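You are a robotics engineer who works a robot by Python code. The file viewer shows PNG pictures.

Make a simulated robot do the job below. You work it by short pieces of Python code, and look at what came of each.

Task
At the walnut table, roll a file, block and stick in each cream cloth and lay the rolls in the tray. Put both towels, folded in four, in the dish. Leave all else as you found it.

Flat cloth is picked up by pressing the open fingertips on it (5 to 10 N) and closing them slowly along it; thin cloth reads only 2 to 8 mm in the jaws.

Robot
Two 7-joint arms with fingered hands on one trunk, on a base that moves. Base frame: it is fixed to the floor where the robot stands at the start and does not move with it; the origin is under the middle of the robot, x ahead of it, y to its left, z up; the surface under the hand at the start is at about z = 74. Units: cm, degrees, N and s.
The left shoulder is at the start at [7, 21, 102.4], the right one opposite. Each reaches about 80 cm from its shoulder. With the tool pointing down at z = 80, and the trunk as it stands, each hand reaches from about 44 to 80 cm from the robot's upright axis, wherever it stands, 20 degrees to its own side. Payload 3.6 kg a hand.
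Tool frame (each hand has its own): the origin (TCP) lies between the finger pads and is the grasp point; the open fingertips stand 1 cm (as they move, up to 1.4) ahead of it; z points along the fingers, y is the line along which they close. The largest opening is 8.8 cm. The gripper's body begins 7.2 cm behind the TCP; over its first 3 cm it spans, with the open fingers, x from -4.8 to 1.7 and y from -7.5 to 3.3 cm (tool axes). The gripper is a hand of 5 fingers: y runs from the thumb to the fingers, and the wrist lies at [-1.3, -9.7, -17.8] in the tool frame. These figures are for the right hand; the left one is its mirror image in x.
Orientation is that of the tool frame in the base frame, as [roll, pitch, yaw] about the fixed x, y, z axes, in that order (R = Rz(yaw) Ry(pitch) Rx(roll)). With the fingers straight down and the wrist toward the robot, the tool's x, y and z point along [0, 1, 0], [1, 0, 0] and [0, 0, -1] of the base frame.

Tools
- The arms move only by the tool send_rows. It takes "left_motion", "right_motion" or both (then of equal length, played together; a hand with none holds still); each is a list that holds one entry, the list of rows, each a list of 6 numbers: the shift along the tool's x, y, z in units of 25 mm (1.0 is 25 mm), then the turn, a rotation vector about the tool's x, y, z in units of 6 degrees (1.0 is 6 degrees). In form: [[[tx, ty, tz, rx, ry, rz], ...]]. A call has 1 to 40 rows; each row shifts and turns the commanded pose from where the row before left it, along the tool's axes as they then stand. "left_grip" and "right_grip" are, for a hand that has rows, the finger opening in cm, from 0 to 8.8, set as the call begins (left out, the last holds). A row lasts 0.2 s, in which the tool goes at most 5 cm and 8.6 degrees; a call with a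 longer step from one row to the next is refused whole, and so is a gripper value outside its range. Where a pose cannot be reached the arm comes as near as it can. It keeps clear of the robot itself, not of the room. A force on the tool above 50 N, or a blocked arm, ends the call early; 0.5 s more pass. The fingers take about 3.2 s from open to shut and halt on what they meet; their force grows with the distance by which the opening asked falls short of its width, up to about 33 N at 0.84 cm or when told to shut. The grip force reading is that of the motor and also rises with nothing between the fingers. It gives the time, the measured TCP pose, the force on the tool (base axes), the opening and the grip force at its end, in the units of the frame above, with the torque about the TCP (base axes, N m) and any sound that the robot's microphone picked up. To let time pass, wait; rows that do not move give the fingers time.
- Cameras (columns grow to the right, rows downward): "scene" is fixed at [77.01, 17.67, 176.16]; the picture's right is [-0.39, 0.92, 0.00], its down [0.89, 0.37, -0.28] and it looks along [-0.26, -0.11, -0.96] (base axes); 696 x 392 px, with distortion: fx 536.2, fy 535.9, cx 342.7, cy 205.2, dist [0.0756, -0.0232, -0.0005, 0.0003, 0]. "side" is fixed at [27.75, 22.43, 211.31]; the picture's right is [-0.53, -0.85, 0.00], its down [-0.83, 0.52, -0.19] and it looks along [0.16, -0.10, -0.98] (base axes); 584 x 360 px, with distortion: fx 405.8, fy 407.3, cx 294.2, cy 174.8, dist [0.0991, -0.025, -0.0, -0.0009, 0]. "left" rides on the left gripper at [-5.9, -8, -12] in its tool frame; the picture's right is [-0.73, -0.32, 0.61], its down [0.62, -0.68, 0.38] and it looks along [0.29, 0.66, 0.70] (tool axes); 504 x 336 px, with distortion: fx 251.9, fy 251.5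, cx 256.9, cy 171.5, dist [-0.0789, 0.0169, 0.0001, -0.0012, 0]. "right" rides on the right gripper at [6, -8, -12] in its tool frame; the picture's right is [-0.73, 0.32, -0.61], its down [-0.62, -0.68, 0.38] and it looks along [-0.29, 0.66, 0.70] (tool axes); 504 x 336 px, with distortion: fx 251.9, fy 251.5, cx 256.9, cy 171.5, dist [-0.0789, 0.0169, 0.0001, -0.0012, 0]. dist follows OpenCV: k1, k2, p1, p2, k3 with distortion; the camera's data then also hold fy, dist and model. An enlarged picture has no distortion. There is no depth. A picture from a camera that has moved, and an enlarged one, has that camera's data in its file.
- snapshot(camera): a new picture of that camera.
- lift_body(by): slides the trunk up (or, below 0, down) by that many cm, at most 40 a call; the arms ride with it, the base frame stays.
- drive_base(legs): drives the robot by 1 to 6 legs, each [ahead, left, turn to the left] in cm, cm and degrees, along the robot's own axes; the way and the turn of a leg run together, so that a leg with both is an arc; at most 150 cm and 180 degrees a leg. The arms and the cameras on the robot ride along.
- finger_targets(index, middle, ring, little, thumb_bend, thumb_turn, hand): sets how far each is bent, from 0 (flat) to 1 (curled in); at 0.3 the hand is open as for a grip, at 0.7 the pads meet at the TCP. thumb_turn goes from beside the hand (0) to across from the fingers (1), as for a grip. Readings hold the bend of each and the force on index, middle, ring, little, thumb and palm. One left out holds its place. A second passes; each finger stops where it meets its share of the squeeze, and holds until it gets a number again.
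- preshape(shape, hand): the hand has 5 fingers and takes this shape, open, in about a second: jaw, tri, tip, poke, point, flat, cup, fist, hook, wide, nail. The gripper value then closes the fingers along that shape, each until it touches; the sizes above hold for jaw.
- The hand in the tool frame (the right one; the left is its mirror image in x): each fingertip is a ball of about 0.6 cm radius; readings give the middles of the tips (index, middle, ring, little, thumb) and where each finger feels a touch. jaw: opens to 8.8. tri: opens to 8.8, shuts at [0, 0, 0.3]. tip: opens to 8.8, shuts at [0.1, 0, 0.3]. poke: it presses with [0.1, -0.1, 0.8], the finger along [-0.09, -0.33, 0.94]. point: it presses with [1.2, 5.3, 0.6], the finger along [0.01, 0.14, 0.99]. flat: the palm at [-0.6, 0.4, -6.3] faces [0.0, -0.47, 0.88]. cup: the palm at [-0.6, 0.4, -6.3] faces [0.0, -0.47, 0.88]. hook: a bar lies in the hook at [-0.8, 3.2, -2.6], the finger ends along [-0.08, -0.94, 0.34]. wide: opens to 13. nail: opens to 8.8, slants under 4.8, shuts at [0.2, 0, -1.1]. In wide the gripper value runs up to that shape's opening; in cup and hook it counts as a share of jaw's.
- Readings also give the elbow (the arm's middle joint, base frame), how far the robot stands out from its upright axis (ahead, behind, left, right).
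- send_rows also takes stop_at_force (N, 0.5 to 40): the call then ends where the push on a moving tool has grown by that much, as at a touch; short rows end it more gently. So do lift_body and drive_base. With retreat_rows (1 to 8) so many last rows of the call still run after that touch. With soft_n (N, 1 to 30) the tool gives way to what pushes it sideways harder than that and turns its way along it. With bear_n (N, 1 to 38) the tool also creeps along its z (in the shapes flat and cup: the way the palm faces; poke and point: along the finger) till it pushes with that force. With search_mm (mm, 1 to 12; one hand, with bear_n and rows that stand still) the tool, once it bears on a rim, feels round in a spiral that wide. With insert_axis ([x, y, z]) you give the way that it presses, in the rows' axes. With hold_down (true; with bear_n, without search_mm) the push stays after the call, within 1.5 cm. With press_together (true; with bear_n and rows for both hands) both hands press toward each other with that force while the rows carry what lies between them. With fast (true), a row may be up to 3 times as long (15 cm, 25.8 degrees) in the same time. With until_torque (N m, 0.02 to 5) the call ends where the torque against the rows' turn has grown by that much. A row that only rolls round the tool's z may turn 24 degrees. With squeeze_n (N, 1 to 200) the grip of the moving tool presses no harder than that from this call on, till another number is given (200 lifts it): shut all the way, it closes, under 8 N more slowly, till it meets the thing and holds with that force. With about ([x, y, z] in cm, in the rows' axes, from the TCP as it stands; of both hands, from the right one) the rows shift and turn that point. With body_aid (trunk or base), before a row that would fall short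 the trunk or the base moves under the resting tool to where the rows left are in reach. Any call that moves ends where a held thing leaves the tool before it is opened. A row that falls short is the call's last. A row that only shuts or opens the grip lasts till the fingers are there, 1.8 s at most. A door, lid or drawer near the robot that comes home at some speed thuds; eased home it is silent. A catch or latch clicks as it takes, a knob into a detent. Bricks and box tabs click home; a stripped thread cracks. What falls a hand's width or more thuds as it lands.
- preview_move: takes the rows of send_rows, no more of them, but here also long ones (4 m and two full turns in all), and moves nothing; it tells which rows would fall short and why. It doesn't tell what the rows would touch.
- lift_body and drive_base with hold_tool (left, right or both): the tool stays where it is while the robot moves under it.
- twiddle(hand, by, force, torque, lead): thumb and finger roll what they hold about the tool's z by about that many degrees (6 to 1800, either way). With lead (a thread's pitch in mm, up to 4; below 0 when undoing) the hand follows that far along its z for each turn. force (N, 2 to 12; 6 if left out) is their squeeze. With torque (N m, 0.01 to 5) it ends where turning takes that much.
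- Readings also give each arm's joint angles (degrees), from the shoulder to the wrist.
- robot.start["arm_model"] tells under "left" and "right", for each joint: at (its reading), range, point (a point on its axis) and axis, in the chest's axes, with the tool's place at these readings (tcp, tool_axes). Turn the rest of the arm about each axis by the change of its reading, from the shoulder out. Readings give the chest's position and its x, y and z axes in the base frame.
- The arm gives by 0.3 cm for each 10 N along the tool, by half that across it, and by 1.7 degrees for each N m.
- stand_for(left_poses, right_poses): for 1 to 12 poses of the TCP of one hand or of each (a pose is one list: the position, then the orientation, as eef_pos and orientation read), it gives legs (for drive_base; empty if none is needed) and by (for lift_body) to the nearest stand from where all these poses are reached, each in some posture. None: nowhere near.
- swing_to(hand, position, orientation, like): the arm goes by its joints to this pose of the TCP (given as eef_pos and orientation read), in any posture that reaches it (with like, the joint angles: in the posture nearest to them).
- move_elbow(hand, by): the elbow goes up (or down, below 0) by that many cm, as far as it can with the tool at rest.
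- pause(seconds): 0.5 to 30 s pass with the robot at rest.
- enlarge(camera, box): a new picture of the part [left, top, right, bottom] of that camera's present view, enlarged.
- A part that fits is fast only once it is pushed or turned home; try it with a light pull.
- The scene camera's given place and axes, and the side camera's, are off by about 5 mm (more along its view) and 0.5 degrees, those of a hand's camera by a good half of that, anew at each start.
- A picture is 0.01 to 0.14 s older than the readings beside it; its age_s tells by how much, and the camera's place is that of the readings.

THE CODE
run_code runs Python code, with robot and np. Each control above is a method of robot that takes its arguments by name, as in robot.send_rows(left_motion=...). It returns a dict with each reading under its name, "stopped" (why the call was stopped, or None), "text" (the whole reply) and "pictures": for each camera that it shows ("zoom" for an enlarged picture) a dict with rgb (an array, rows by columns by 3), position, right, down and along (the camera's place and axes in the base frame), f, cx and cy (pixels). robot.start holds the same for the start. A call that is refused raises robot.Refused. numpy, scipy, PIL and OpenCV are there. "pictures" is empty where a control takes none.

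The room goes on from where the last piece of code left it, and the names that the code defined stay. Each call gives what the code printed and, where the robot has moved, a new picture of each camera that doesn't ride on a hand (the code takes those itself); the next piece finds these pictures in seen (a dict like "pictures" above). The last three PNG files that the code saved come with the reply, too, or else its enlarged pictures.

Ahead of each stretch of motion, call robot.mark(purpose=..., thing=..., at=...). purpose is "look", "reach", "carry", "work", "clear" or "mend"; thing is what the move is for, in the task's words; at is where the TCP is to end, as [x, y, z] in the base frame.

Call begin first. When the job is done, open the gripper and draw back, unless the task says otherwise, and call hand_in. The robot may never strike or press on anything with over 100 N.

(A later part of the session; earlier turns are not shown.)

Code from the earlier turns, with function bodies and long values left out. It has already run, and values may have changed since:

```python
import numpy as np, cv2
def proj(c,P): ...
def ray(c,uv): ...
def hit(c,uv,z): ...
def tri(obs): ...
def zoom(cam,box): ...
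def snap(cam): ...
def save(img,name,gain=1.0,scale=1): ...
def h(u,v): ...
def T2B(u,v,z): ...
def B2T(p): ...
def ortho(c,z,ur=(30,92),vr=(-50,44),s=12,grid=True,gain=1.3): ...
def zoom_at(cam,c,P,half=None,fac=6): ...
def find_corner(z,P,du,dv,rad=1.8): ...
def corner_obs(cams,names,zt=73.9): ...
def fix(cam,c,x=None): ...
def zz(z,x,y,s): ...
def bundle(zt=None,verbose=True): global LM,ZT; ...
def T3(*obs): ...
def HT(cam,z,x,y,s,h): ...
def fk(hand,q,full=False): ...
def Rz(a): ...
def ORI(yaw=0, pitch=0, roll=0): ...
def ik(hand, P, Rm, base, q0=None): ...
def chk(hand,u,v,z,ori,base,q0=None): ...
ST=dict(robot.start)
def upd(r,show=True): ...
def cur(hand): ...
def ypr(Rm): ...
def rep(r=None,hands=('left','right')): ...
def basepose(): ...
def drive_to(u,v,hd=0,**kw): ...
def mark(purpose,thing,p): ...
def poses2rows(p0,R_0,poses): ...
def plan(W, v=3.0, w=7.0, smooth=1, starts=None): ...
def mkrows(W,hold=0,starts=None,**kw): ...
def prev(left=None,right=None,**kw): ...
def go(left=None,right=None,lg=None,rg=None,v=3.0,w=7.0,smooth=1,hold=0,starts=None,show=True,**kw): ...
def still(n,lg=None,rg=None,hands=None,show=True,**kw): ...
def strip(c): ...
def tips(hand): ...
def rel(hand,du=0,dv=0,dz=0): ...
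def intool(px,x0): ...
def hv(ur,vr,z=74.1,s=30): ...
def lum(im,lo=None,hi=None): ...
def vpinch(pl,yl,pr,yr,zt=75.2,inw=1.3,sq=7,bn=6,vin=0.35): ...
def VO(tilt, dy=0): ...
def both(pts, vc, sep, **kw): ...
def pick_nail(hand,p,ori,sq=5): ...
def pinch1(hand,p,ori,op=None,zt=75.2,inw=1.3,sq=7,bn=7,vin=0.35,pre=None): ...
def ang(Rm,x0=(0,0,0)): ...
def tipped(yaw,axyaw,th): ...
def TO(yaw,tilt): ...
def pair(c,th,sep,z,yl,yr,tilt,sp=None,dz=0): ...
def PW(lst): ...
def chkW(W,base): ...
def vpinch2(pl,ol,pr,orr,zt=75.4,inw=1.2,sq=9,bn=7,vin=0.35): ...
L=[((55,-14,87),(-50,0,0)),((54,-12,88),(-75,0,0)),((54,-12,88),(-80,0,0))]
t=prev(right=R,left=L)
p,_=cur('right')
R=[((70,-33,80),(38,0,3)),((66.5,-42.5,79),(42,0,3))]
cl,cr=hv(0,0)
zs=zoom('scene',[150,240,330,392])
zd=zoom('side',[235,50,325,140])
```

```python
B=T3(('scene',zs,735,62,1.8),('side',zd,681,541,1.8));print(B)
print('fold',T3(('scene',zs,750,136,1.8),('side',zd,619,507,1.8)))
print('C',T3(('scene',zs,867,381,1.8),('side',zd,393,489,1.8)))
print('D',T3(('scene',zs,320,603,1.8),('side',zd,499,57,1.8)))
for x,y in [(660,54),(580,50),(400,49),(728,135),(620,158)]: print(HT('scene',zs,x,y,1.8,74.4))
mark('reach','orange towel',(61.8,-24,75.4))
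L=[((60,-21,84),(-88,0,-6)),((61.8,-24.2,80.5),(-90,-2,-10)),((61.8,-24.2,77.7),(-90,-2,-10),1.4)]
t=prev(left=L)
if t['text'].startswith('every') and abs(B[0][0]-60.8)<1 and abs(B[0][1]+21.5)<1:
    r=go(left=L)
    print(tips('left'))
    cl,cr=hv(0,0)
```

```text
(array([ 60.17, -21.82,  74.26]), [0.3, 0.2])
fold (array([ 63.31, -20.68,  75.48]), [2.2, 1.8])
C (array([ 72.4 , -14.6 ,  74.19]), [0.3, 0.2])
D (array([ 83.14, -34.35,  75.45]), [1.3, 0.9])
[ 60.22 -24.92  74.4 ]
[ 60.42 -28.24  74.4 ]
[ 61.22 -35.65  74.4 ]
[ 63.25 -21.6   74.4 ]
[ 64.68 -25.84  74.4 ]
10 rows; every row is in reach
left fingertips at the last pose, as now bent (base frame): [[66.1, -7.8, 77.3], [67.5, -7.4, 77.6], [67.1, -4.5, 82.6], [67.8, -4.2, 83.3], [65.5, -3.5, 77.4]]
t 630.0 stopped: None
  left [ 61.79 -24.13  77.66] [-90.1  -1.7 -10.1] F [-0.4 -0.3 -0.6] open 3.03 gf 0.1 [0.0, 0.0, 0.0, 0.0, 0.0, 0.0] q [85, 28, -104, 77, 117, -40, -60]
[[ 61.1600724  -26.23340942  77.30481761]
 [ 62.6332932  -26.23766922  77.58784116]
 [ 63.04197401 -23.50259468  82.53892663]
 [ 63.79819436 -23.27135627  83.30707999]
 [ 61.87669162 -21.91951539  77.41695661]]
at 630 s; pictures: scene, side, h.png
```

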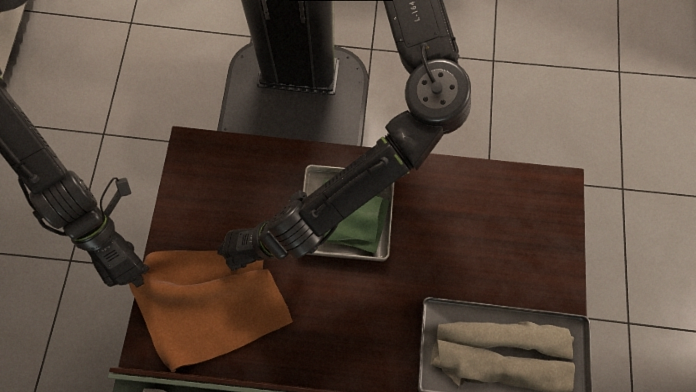

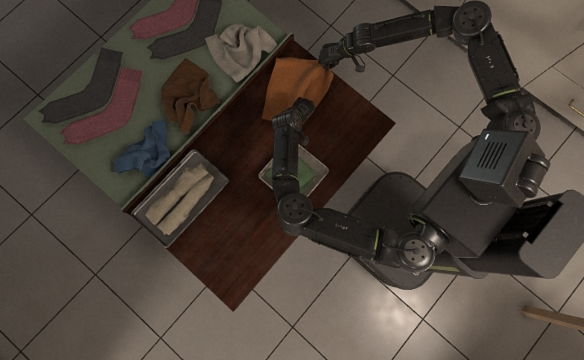

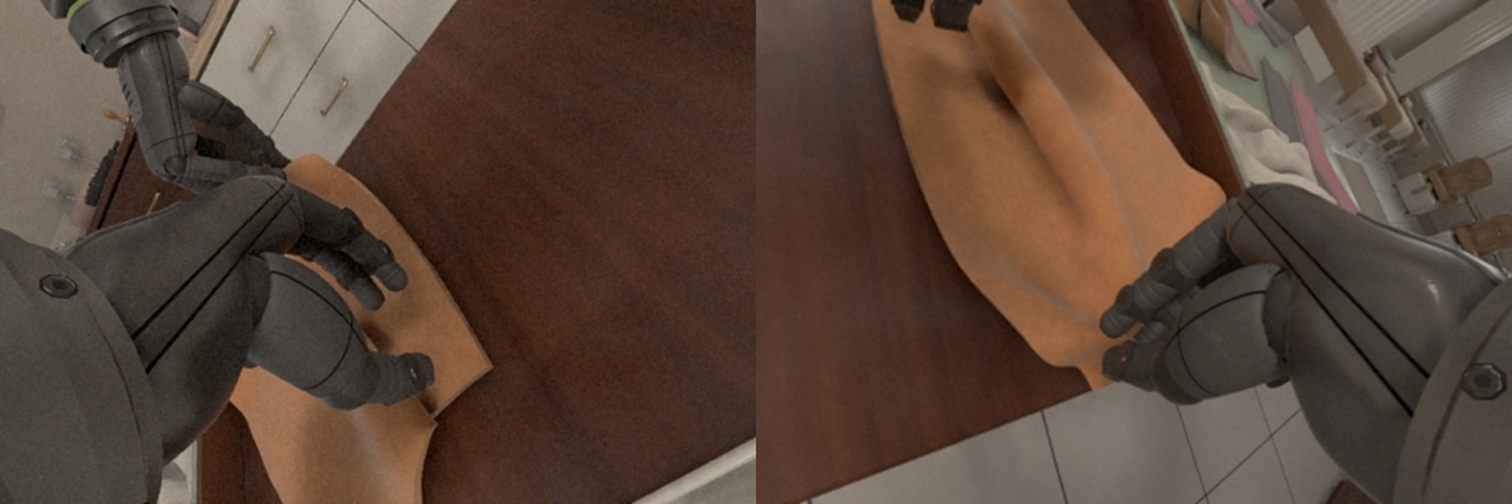

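```python
for x,y in [(493,369),(455,305),(434,415)]: print(HT('left',cl,x,y,1.5,74.3))
r=pinch1('left',(61.55,-24.55),(-90,-2,-10),zt=75.5,bn=8.5,inw=1.0,sq=9)
p,_=cur('left')
r=go(left=[((p[0],p[1],78.6),(-90,0,-10))],v=1.0,smooth=0)
print(ST['left_fingertips'])
cl,cr=hv(0,0)
```

```text
[ 60.4  -21.35  74.3 ]
[ 60.5  -24.98  74.3 ]
[ 64.14 -21.32  74.3 ]
t 632.6 stopped: None
  left [ 61.62 -24.65  75.19] [-90.   -2.2 -10.1] F [-2.6  1.   9.9] open 3.15 gf 0.1 [0.0, 0.0, 0.0, 0.0, 0.0, 0.0] q [82, 26, -105, 74, 118, -38, -63]
t 634.7 stopped: None
  left [ 61.71 -25.66  75.28] [-90.   -2.3 -10.2] F [ 0.  -0.6  9.3] open 0.0 gf 9.1 [0.0, 0.0, 0.1, 0.0, 0.1, 0.0] q [82, 25, -105, 74, 118, -38, -62]
  right [ 66.47 -42.54  78.94] [42.2 -0.1  3.1] F [ 0.2 -1.2  0.6] open 0.0 gf 9.2 [0.0, 0.1, 0.1, 0.1, 0.0, 0.0] q [96, 37, -118, 81, 94, -29, 2]
[[-0.74, 0.11, 0.28], [0.44, 0.2, 0.54], [2.07, -0.58, -4.88], [2.96, -0.72, -5.38], [0.09, -1.15, 0.27]]
t 636.2 stopped: None
  left [ 61.69 -25.61  78.21] [-90.    0.3  -9.8] F [ 0.2 -0.6 -1.3] open 0.0 gf 8.9 [0.0, 0.0, 0.0, 0.0, 0.0, 0.0] q [87, 25, -106, 76, 115, -40, -56]
[[-0.83, 0.12, 0.27], [0.48, 0.29, 0.52], [2.08, -0.47, -5.47], [3.1, -0.42, -6.02], [0.01, -1.15, 0.43]]
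at 636 s; pictures: scene, side, h.png
```

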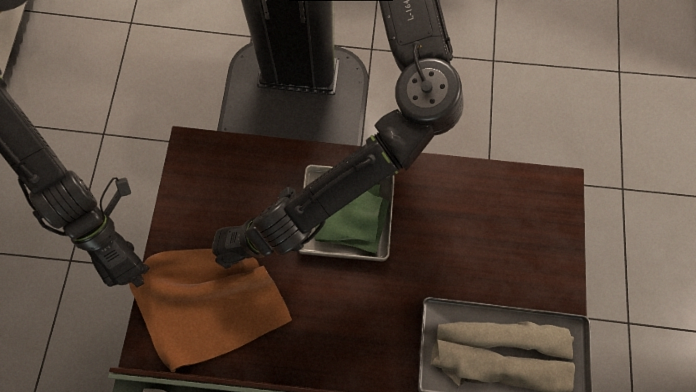

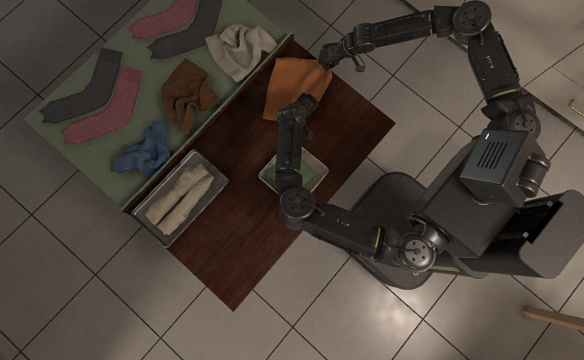

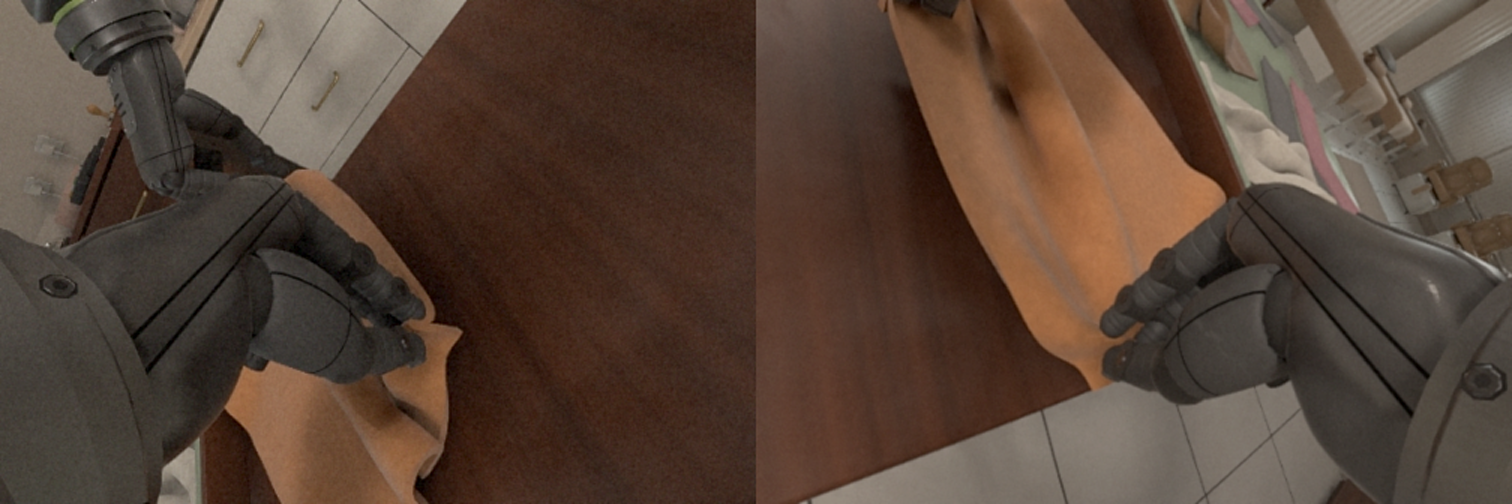

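```python
mark('work','orange towel',(45,-32,101))
L=[((57,-24.8,87),TO(-90,6)),((50,-23.8,96),TO(-90,0)),((45.5,-23.5,102),TO(-90,-5))]
R=[((59.5,-41.7,86),TO(48,3)),((51,-40.8,94),TO(56,0)),((45.5,-40.5,99.7),TO(62,-5))]
t=prev(left=L,right=R,v=2.6)
if t['text'].startswith('every'):
    r=go(left=L,right=R,v=2.6)
    cl,cr=hv(0,0)
    zs=zoom('scene',[110,60,330,240]);save(lum(zs['rgb']),'z1.png',1,1.8)
```

```text
14 rows; every row is in reach
left fingertips at the last pose, as now bent (base frame): [[49.5, -9.8, 101.7], [50.7, -9.7, 101.4], [52.5, -8.3, 107.3], [53.5, -8.0, 107.7], [49.8, -8.4, 101.6]]
right fingertips at the last pose, as now bent (base frame): [[54.3, -25.6, 99.4], [56.0, -25.8, 99.2], [57.5, -26.6, 105.0], [58.4, -26.9, 105.3], [54.9, -27.0, 99.4]]
t 639.7 stopped: None
  left [ 45.44 -23.41 102.02] [-90.   -0.3   4.7] F [ 0.1 -1.7 -0.7] open 0.0 gf 8.7 [0.0, 0.0, 0.1, 0.0, 0.0, 0.0] q [116, 42, -99, 109, 132, -60, -28]
  right [ 45.41 -40.47  99.68] [61.9  2.1 -4.3] F [ 0.5 -0.5  0.2] open 0.0 gf 8.8 [0.0, 0.0, 0.0, 0.0, 0.0, 0.1] q [123, 60, -107, 123, 115, -56, -1]
at 640 s; pictures: scene, side, h.png, z1.png
```

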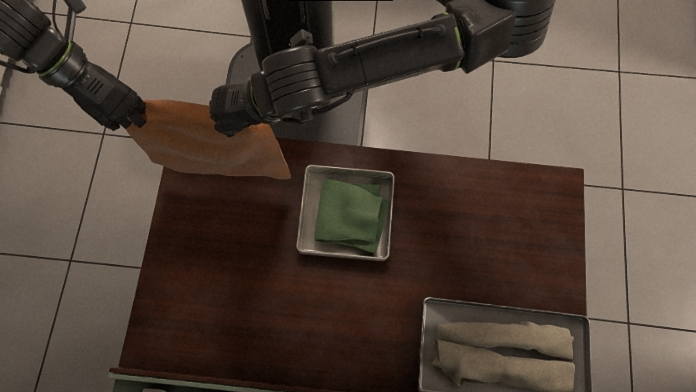

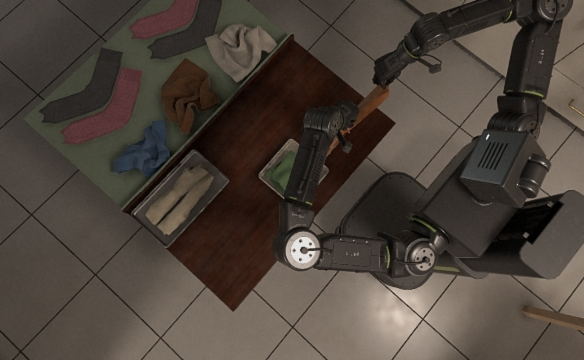

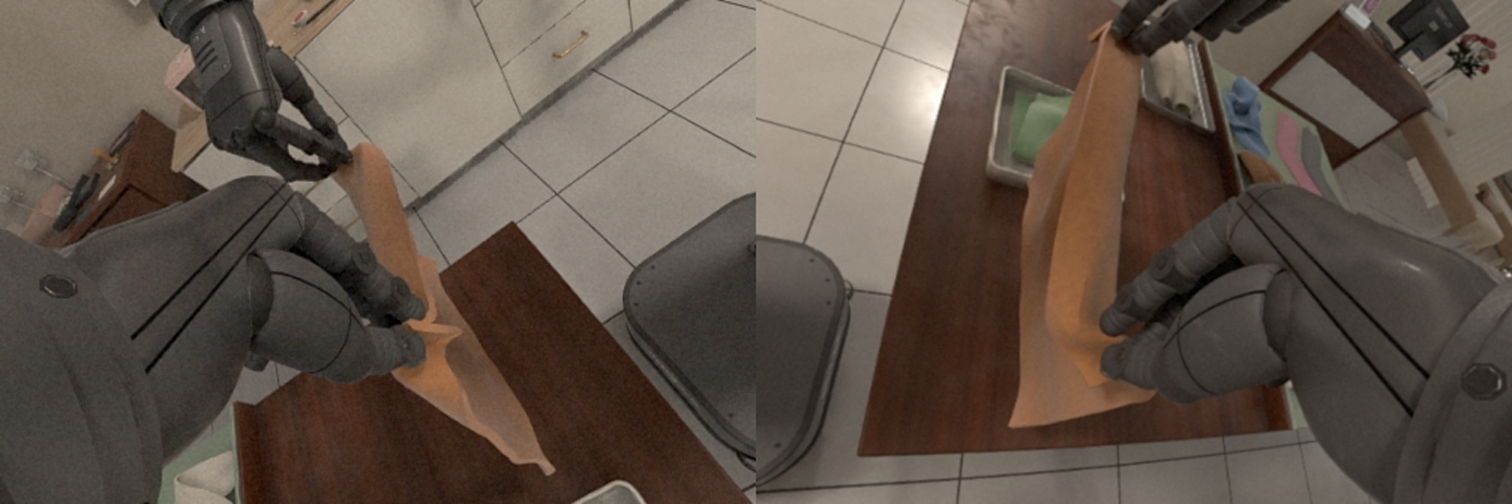

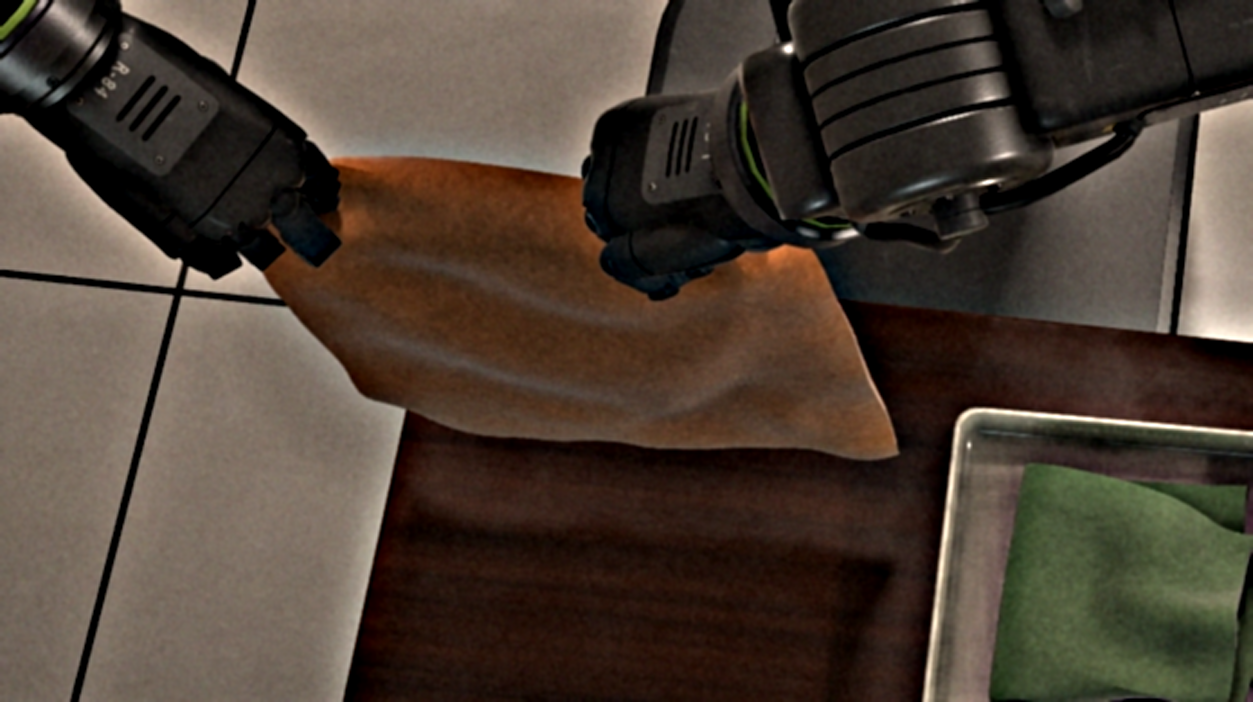

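```python
print('RB',T3(('scene',zs,362,395,1.8),('right',cr,1009-756,427,1.5)))
print('LB',T3(('scene',zs,899,455,1.8),('left',cl,553,472,1.5)))
mark('work','orange towel',(65,-32,82.5))
L=[((48,-23.4,98.5),TO(-90,0)),((54.5,-23.4,93.2),TO(-90,6)),((60.5,-23.4,87.8),TO(-90,10)),((65.5,-23.4,83.4),TO(-90,12))]
R=[((47.7,-40.4,96.3),TO(60,0)),((53.8,-40.4,91.2),TO(54,4)),((59.8,-40.4,85.8),TO(48,6)),((65.2,-40.4,81.3),TO(44,6))]
t=prev(left=L,right=R,v=2.2)
if t['text'].startswith('every'):
    r=go(left=L,right=R,v=2.2)
    cl,cr=hv(0,0)
    sc=snap('scene'); sd=snap('side')
    save(ortho(fix('scene',sc),74.3,ur=(42,72),vr=(-48,-12),s=22),'o1.png')
    save(ortho(fix('side',sd),74.3,ur=(42,72),vr=(-48,-12),s=22),'o2.png')
```

```text
RB (array([ 46.12, -43.57,  81.09]), [6.6, 4.9])
LB (array([ 46.57, -17.85,  81.17]), [0.1, 0.2])
15 rows; every row is in reach
left fingertips at the last pose, as now bent (base frame): [[68.7, -4.1, 82.8], [70.0, -3.9, 82.9], [70.2, -3.2, 89.1], [71.0, -2.8, 89.7], [69.1, -2.6, 82.9]]
right fingertips at the last pose, as now bent (base frame): [[73.4, -19.6, 81.0], [75.0, -20.5, 81.0], [75.1, -21.7, 86.9], [75.8, -22.3, 87.4], [73.5, -21.1, 80.9]]
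t 643.8 stopped: None
  left [ 65.42 -23.37  83.23] [-90.4   0.3 -11.4] F [-0.7 -1.   0.1] open 0.0 gf 8.7 [0.1, 0.0, 0.0, 0.0, 0.0, 0.0] q [90, 25, -102, 69, 121, -48, -63]
  right [ 65.17 -40.38  81.32] [44.4 -4.3  4.4] F [-0.  -0.5  0.1] open 0.0 gf 8.8 [0.0, 0.0, 0.0, 0.0, 0.0, 0.0] q [98, 39, -118, 90, 84, -27, 11]
at 644 s; pictures: scene, side, h.png, o1.png, o2.png
```

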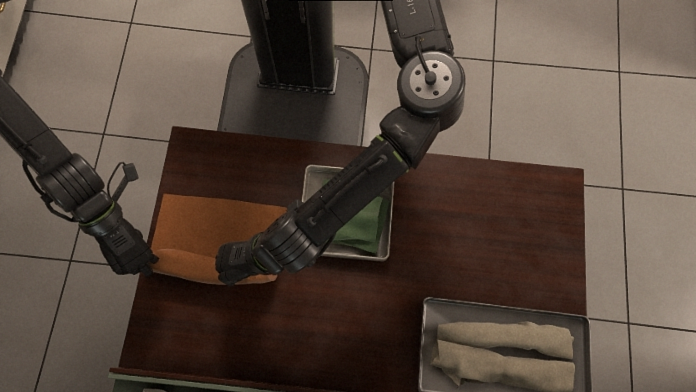

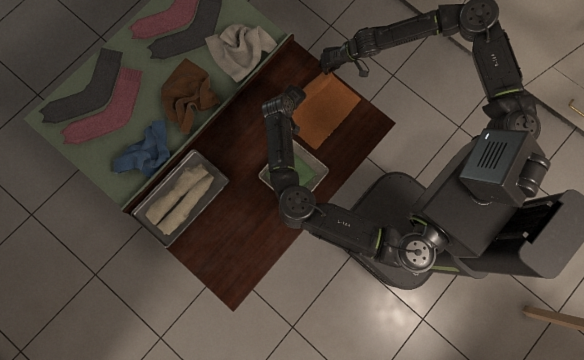

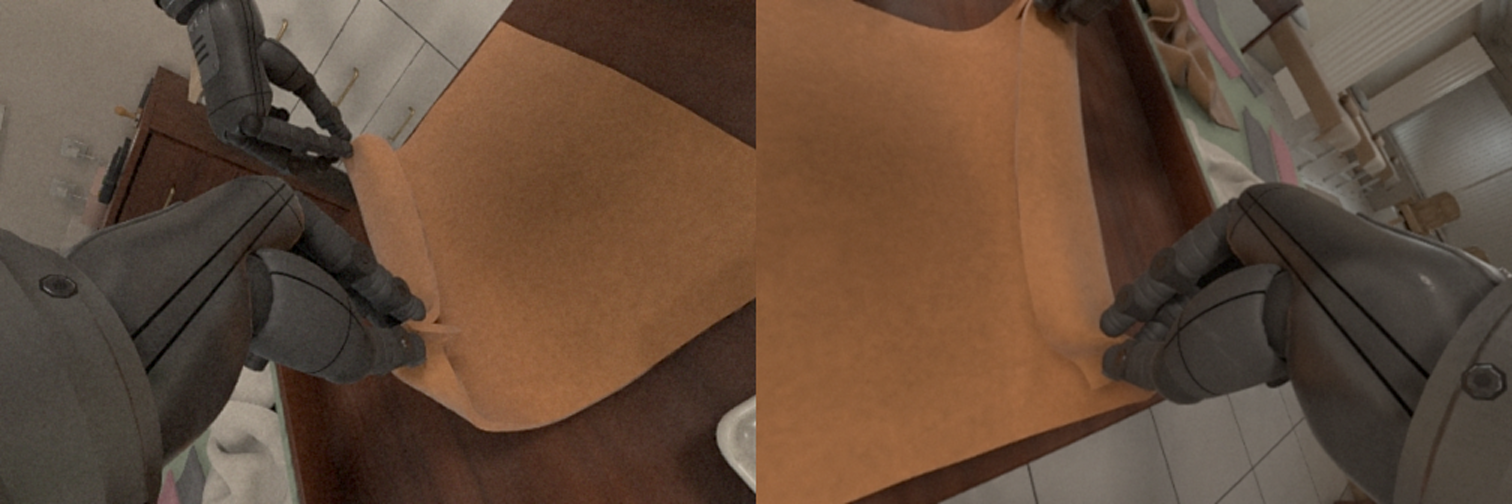

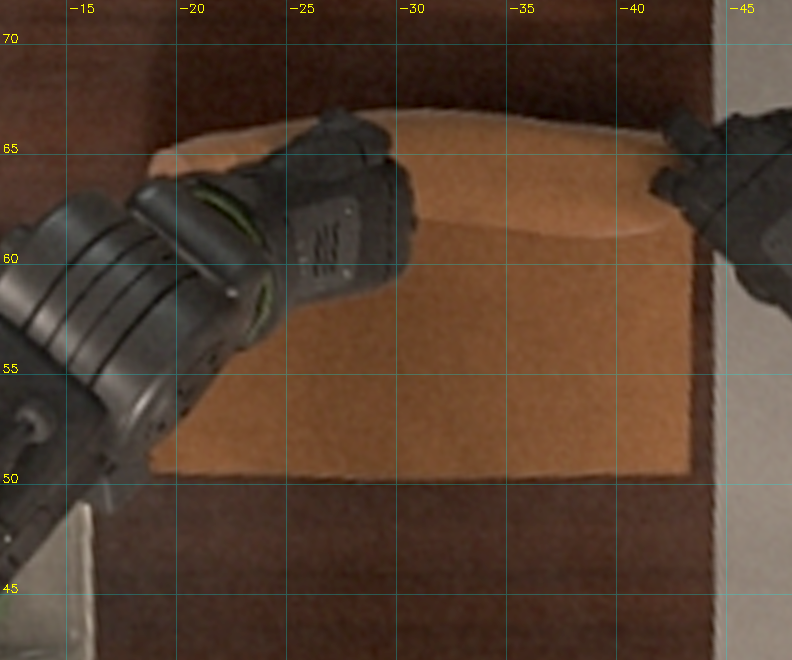

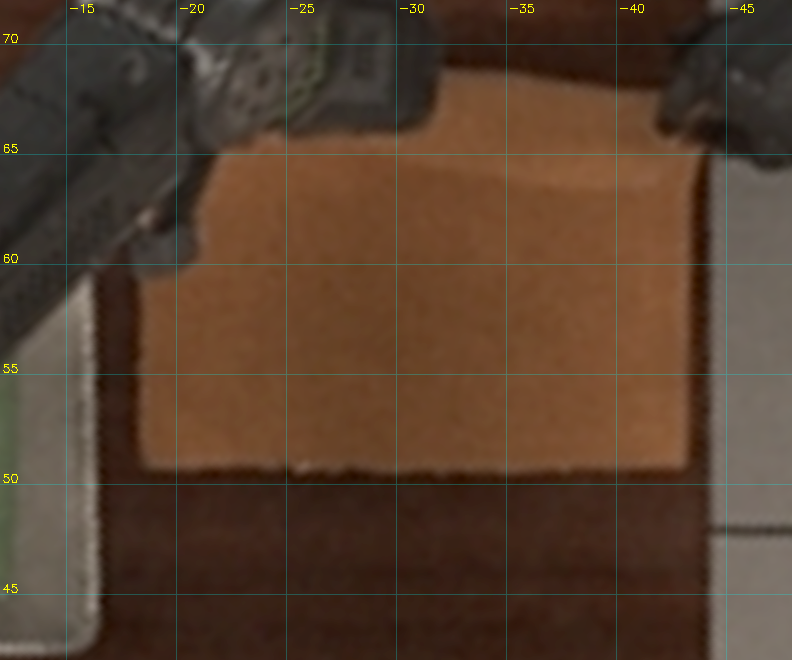

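```python
rep()
pl,_=cur('left');pr,_=cur('right')
assert abs(pl[0]-65.4)<0.6 and abs(pr[0]-65.2)<0.6, (pl,pr)
mark('work','orange towel',(52,-32,76.3))
L=[((60.5,-23.45,82.6),TO(-90,12)),((55,-23.5,80.3),TO(-90,12)),((51.6,-23.5,78.2),TO(-90,10),1.2),((52.0,-23.5,76.4),TO(-90,8),0.7)]
R=[((61.3,-40.4,81.2),TO(42,6)),((56.8,-40.35,79.8),TO(39,8)),((53.8,-40.35,78.2),TO(36,8),1.2),((54.4,-40.35,76.4),TO(34,4),0.7)]
t=prev(left=L,right=R,v=1.6)
if t['text'].startswith('every'):
    r=go(left=L,right=R,v=1.6)
    cl,cr=hv(0,0)
    sc=snap('scene'); sd=snap('side')
    save(ortho(fix('scene',sc),74.6,ur=(44,70),vr=(-48,-12),s=22),'o1.png')
    zs=zoom('scene',[135,170,305,280]);save(lum(zs['rgb']),'z1.png',1,1.8)
```

```text
t 643.8 stopped: None
  left [ 65.42 -23.37  83.23] [-90.4   0.3 -11.4] F [-0.7 -1.   0.1] open 0.0 gf 8.7 [0.1, 0.0, 0.0, 0.0, 0.0, 0.0] q [90, 25, -102, 69, 121, -48, -63]
  right [ 65.17 -40.38  81.32] [44.4 -4.3  4.4] F [-0.  -0.5  0.1] open 0.0 gf 8.8 [0.0, 0.0, 0.0, 0.0, 0.0, 0.0] q [98, 39, -118, 90, 84, -27, 11]
15 rows; every row is in reach
left fingertips at the last pose, as now bent (base frame): [[55.9, -8.1, 75.9], [57.3, -7.9, 75.9], [57.7, -7.0, 82.1], [58.6, -6.7, 82.7], [56.3, -6.7, 75.9]]
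right fingertips at the last pose, as now bent (base frame): [[63.2, -22.5, 76.0], [64.6, -23.6, 76.0], [64.7, -24.9, 81.9], [65.3, -25.7, 82.3], [63.0, -24.1, 76.0]]
t 647.2 stopped: None
  left [ 52.07 -23.57  76.38] [-89.7  -0.4  -8.4] F [ 0.1 -1.2  0.1] open 0.0 gf 9.2 [0.0, 0.0, 0.0, 0.0, 0.0, 0.0] q [91, 36, -116, 102, 101, -28, -37]
  right [ 54.4  -40.29  76.39] [34.1 -3.2  2. ] F [ 0.2 -1.   0.5] open 0.0 gf 9.2 [0.0, 0.0, 0.1, 0.0, 0.1, 0.1] q [88, 50, -114, 115, 40, -39, 57]
at 647 s; pictures: scene, side, h.png, o1.png, z1.png
```

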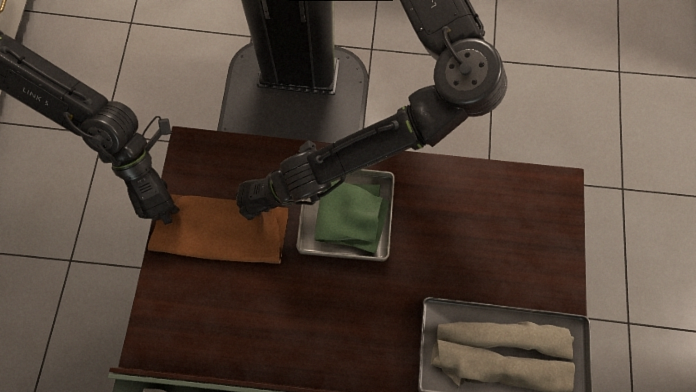

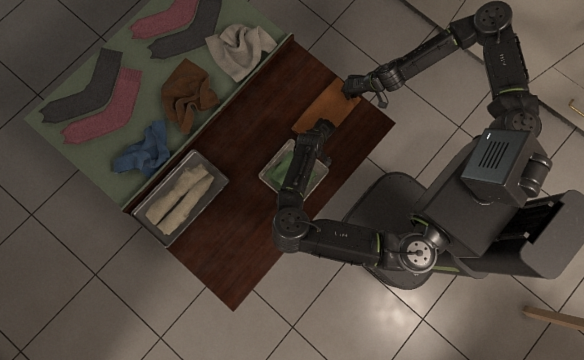

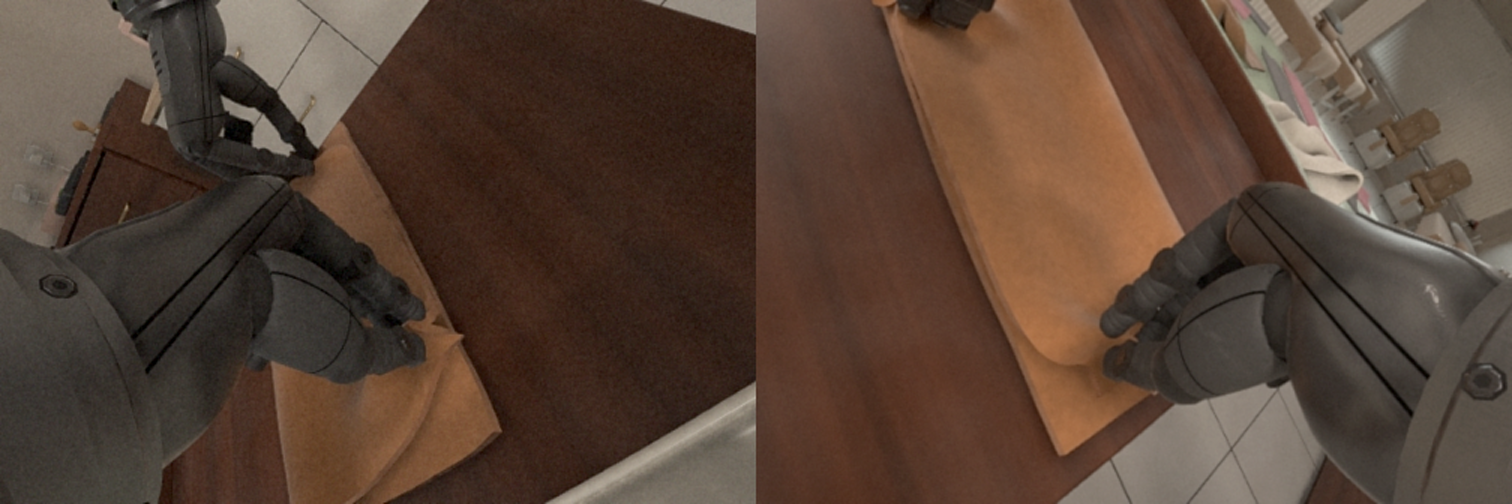

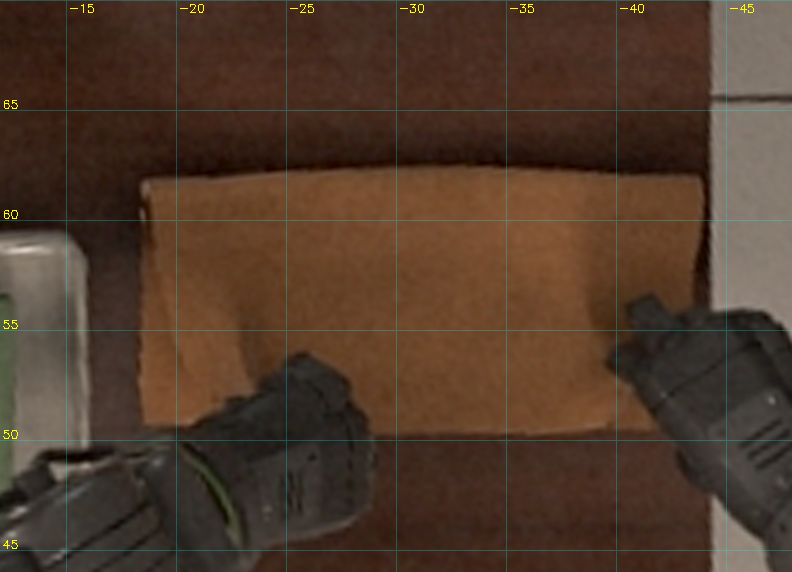

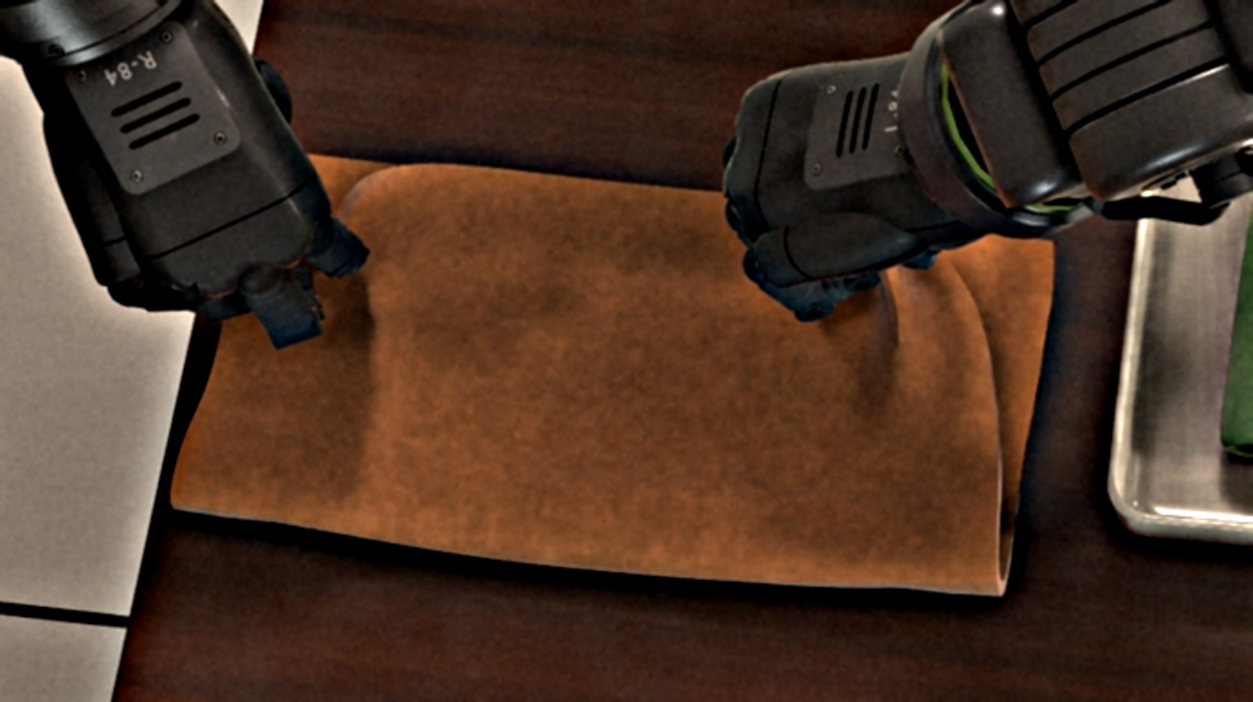

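```python
mark('clear','orange towel',(52,-32,82))
L=[((52.0,-23.35,75.9),(-90,-2,-8),0.3),((51.9,-21.7,75.9),(-90,-3,-8),0.3)]
R=[((54.25,-40.4,75.9),(34,-4,2),0.3),((52.9,-41.35,75.9),(34,-5,2),0.3)]
r=go(left=L,right=R,lg=3.2,rg=3.2,smooth=0,hold=1,show=False)
L=[((51.9,-21.4,78.5),(-88,0,-6),1.0),((53,-12,86),(-72,0,0))]
R=[((52.6,-41.6,78.5),(32,-2,2),1.0),((55,-46,82.5),(14,0,0))]
t=prev(left=L,right=R)
r=go(left=L,right=R)
cl,cr=hv(0,0)
sc=snap('scene'); sd=snap('side')
save(ortho(fix('scene',sc),74.6,ur=(44,70),vr=(-48,-12),s=22),'o1.png')
zs=zoom('scene',[135,170,305,280]);save(lum(zs['rgb']),'z1.png',1,1.8)
```

```text
9 rows; every row is in reach
left fingertips at the last pose, as now bent (base frame): [[54.8, 1.5, 85.6], [55.9, 2.6, 85.6], [55.7, 5.2, 90.9], [56.5, 5.8, 91.4], [53.4, 4.8, 85.7]]
right fingertips at the last pose, as now bent (base frame): [[67.3, -26.7, 82.2], [68.0, -28.0, 82.2], [66.3, -30.6, 87.2], [66.7, -31.3, 87.7], [63.8, -29.6, 82.3]]
t 652.1 stopped: None
  left [ 52.99 -11.99  85.99] [-72.   0.  -0.] F [ 0.1 -1.8  0. ] open 3.22 gf 0.0 [0.0, 0.0, 0.1, 0.1, 0.0, 0.0] q [102, 56, -112, 107, 113, -43, -33]
  right [ 54.91 -46.    82.54] [13.7  0.   0.1] F [ 0.5 -1.  -0.1] open 3.29 gf 0.1 [0.1, 0.0, 0.0, 0.1, 0.0, 0.0] q [95, 57, -110, 120, 50, -54, 64]
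at 652 s; pictures: scene, side, h.png, o1.png, z1.png
```

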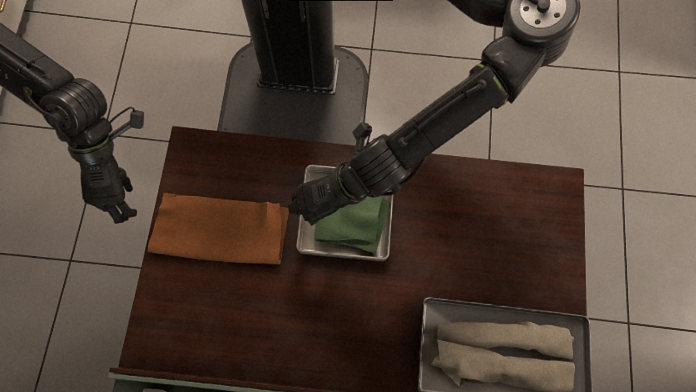

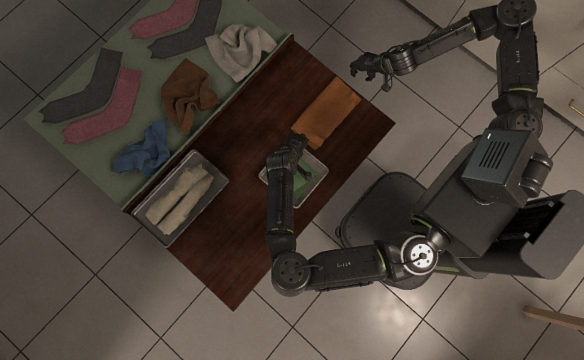

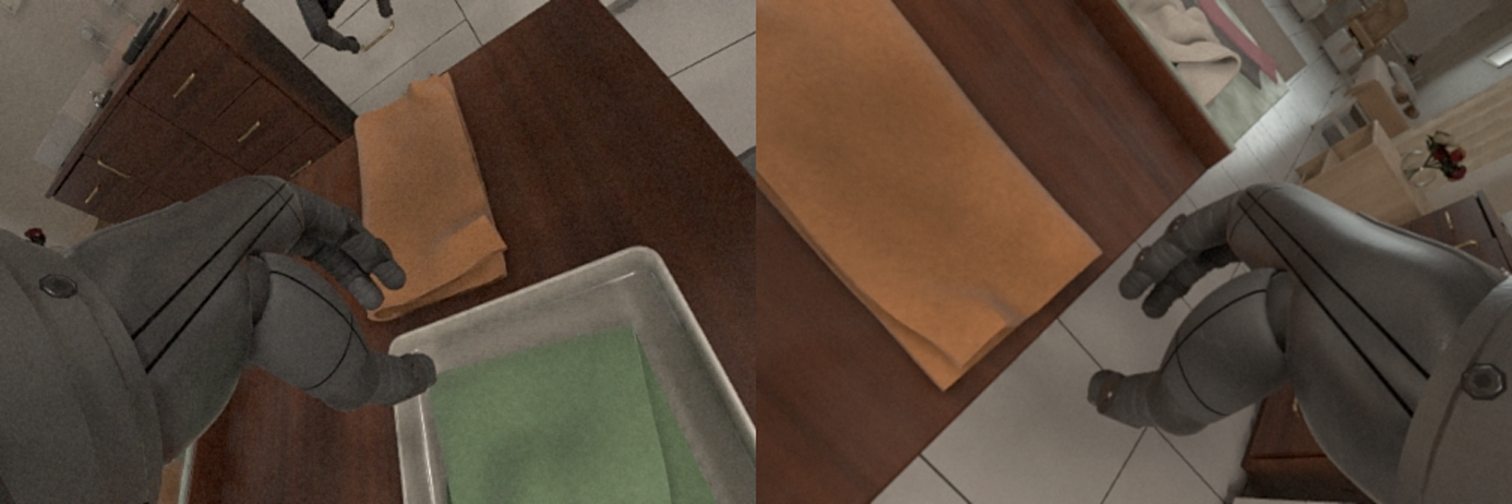

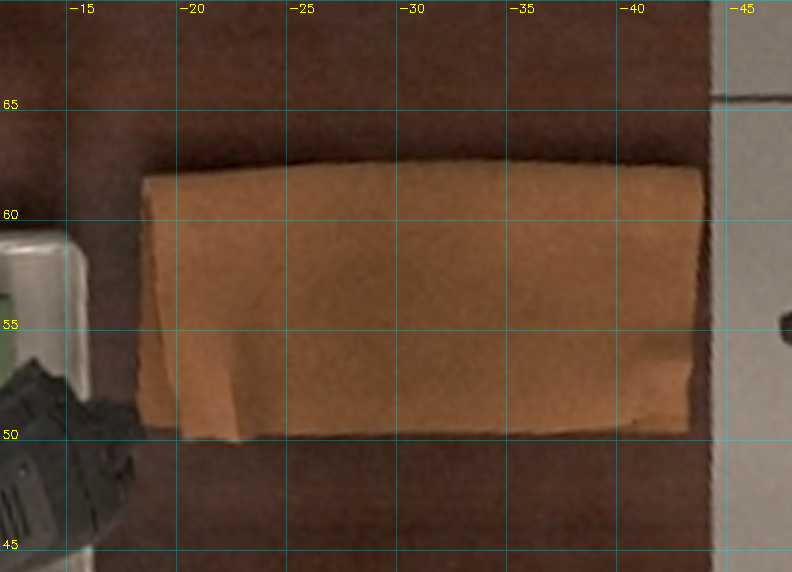

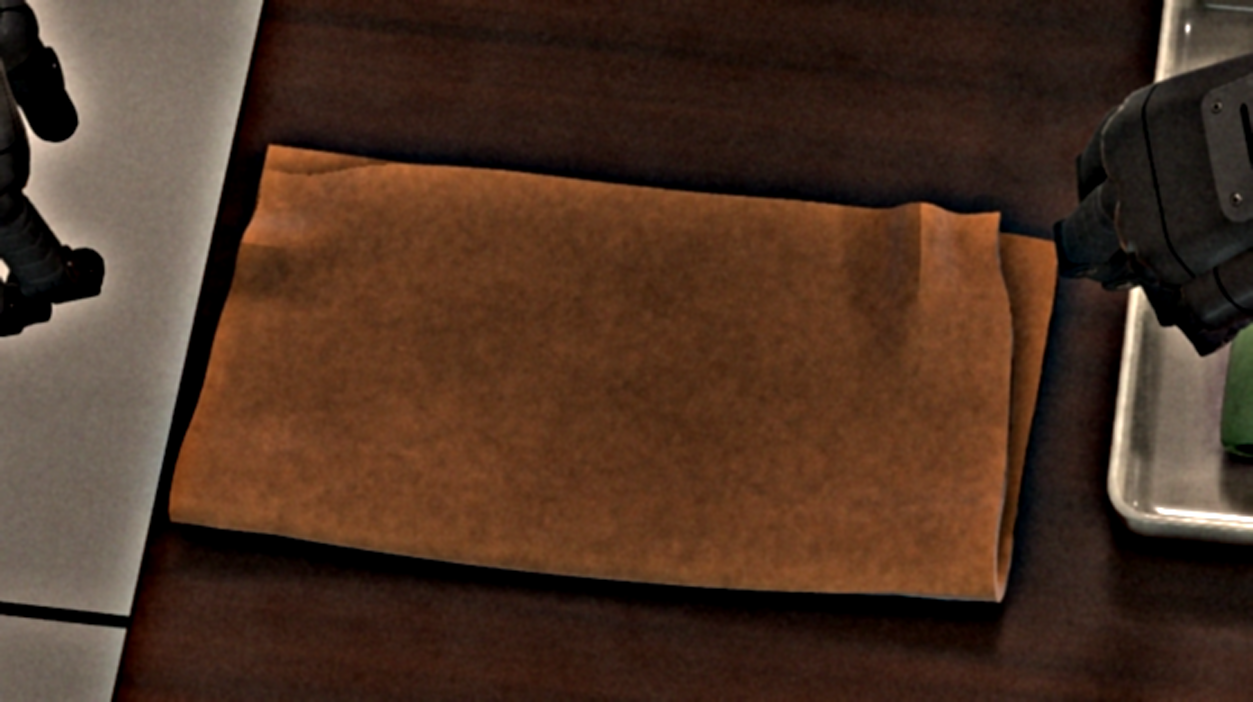

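```python
a=HT('right',cr,945-756,390,1.5,74.4);b=HT('right',cr,1102-756,253,1.5,75.1);print(a,b)
d=(b-a)[:2];yawR=float(np.degrees(np.arctan2(d[1],d[0])));d/=np.linalg.norm(d);n=np.array([-d[1],d[0]])
cR=(a+b)[:2]/2+1.55*n+0.1*d;print(cR,yawR)
mark('reach','orange towel',(cR[0],cR[1],75.6))
R=[((cR[0],cR[1]-0.5,79.5),(yawR+3,-2,0),1.6),((cR[0],cR[1],77.5),(yawR,-2,0),1.2),((cR[0],cR[1],75.9),(yawR,-2,0),0.8)]
L=[((52,-21,83),(-86,0,-5),2.5),((51.7,-25,79.5),(-90,0,-6),1.6),((51.7,-25.2,77.2),(-90,0,-6),1.0)]
t=prev(left=L,right=R)
if t['text'].startswith('every') and abs(cR[0]-56.5)<1 and abs(cR[1]+42)<0.8:
    r=go(left=L,right=R,lg=0,rg=4.0)
    r=still(3,hands=['right'],bear_n=8,hold_down=True)
    print(tips('left'),tips('right'))
    cl,cr=hv(0,0)
```

```text
[ 50.49 -43.32  74.4 ] [ 63.06 -43.48  75.1 ]
[ 56.89471982 -41.85139832] -0.7292625037927465
12 rows; every row is in reach
left fingertips at the last pose, as now bent (base frame): [[56.8, -11.8, 76.8], [58.2, -11.4, 77.0], [58.2, -8.5, 82.1], [59.0, -8.1, 82.7], [56.2, -7.4, 77.0]]
right fingertips at the last pose, as now bent (base frame): [[68.4, -22.6, 75.7], [68.8, -24.0, 75.7], [66.3, -26.1, 80.5], [66.5, -27.0, 81.0], [64.3, -24.5, 75.6]]
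t 654.9 stopped: None
  left [ 51.74 -25.19  77.21] [-90.   -0.2  -6.1] F [ 0.2 -0.1 -0.1] open 0.0 gf 2.9 [0.0, 0.0, 0.0, 0.0, 0.0, 0.0] q [91, 34, -114, 101, 103, -31, -36]
  right [ 56.9  -41.87  75.91] [-0.5 -1.9  0.2] F [ 0.  -0.6  0.8] open 3.96 gf 0.1 [0.0, 0.1, 0.0, 0.0, 0.0, 0.0] q [85, 44, -110, 112, 35, -64, 89]
t 655.7 stopped: None
  right [ 56.91 -41.84  75.62] [-0.5 -1.9  0.2] F [ 0.9 -0.9  5. ] open 4.0 gf 0.1 [0.0, 0.0, 0.1, 0.0, 0.1, 0.1] q [84, 43, -110, 112, 34, -63, 90]
[[ 51.07865    -25.52924591  76.90045092]
 [ 52.46258469 -25.36963085  76.93716349]
 [ 53.28571405 -24.68061089  82.50377912]
 [ 54.1509705  -24.59865661  83.15915289]
 [ 51.71785764 -24.64900692  77.03607142]] [[ 59.47523895 -41.0895139   75.44200192]
 [ 59.53338148 -42.52012872  75.42932551]
 [ 56.10808106 -43.95335529  80.28398087]
 [ 56.07368918 -44.8113045   80.79636779]
 [ 54.17817267 -41.7535034   75.38902375]]
at 656 s; pictures: scene, side, h.png
```

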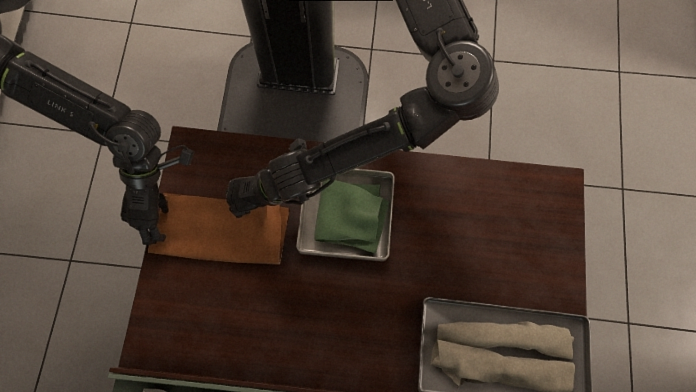

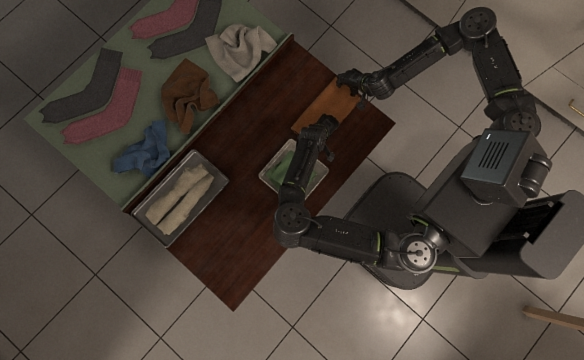

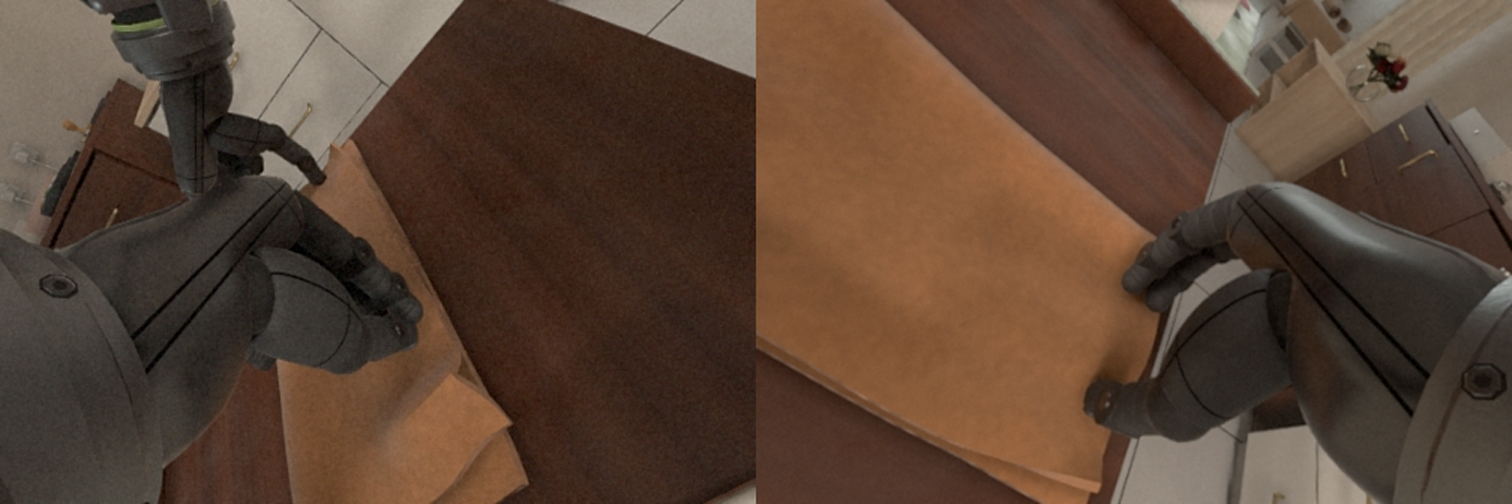

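```python
mark('work','orange towel',(51.7,-19.8,75.9))
L=[((51.7,-24.8,76.0),(-90,0,-6),0.5),((51.7,-22.3,75.85),(-90,0,-6),0.5),((51.7,-19.9,75.85),(-90,0,-6),0.5)]
r=go(left=L,smooth=0,stop_at_force=9)
p,_=cur('left')
mark('clear','orange towel',(52,-4,86))
r=go(left=[((p[0],p[1],79),(-90,0,-4),1.0),((52,-14,84),(-80,0,0)),((53,-5,86),(-70,0,0))],lg=3.0)
cl,cr=hv(0,0)
zs=zoom('scene',[135,170,305,280]);save(lum(zs['rgb']),'z1.png',1,1.8)
```

```text
t 659.0 stopped: None
  left [ 51.69 -19.83  75.88] [-90.    0.2  -6. ] F [-0.3 -1.5  1.3] open 0.0 gf 9.1 [0.1, 0.1, 0.0, 0.0, 0.0, 0.0] q [89, 42, -114, 102, 106, -33, -46]
t 661.9 stopped: None
  left [53.   -4.97 85.9 ] [-70.    0.    0.1] F [-0.3 -0.7 -0.6] open 3.0 gf 0.0 [0.1, 0.0, 0.0, 0.0, 0.0, 0.0] q [102, 64, -111, 104, 117, -49, -43]
at 662 s; pictures: scene, side, h.png, z1.png
```

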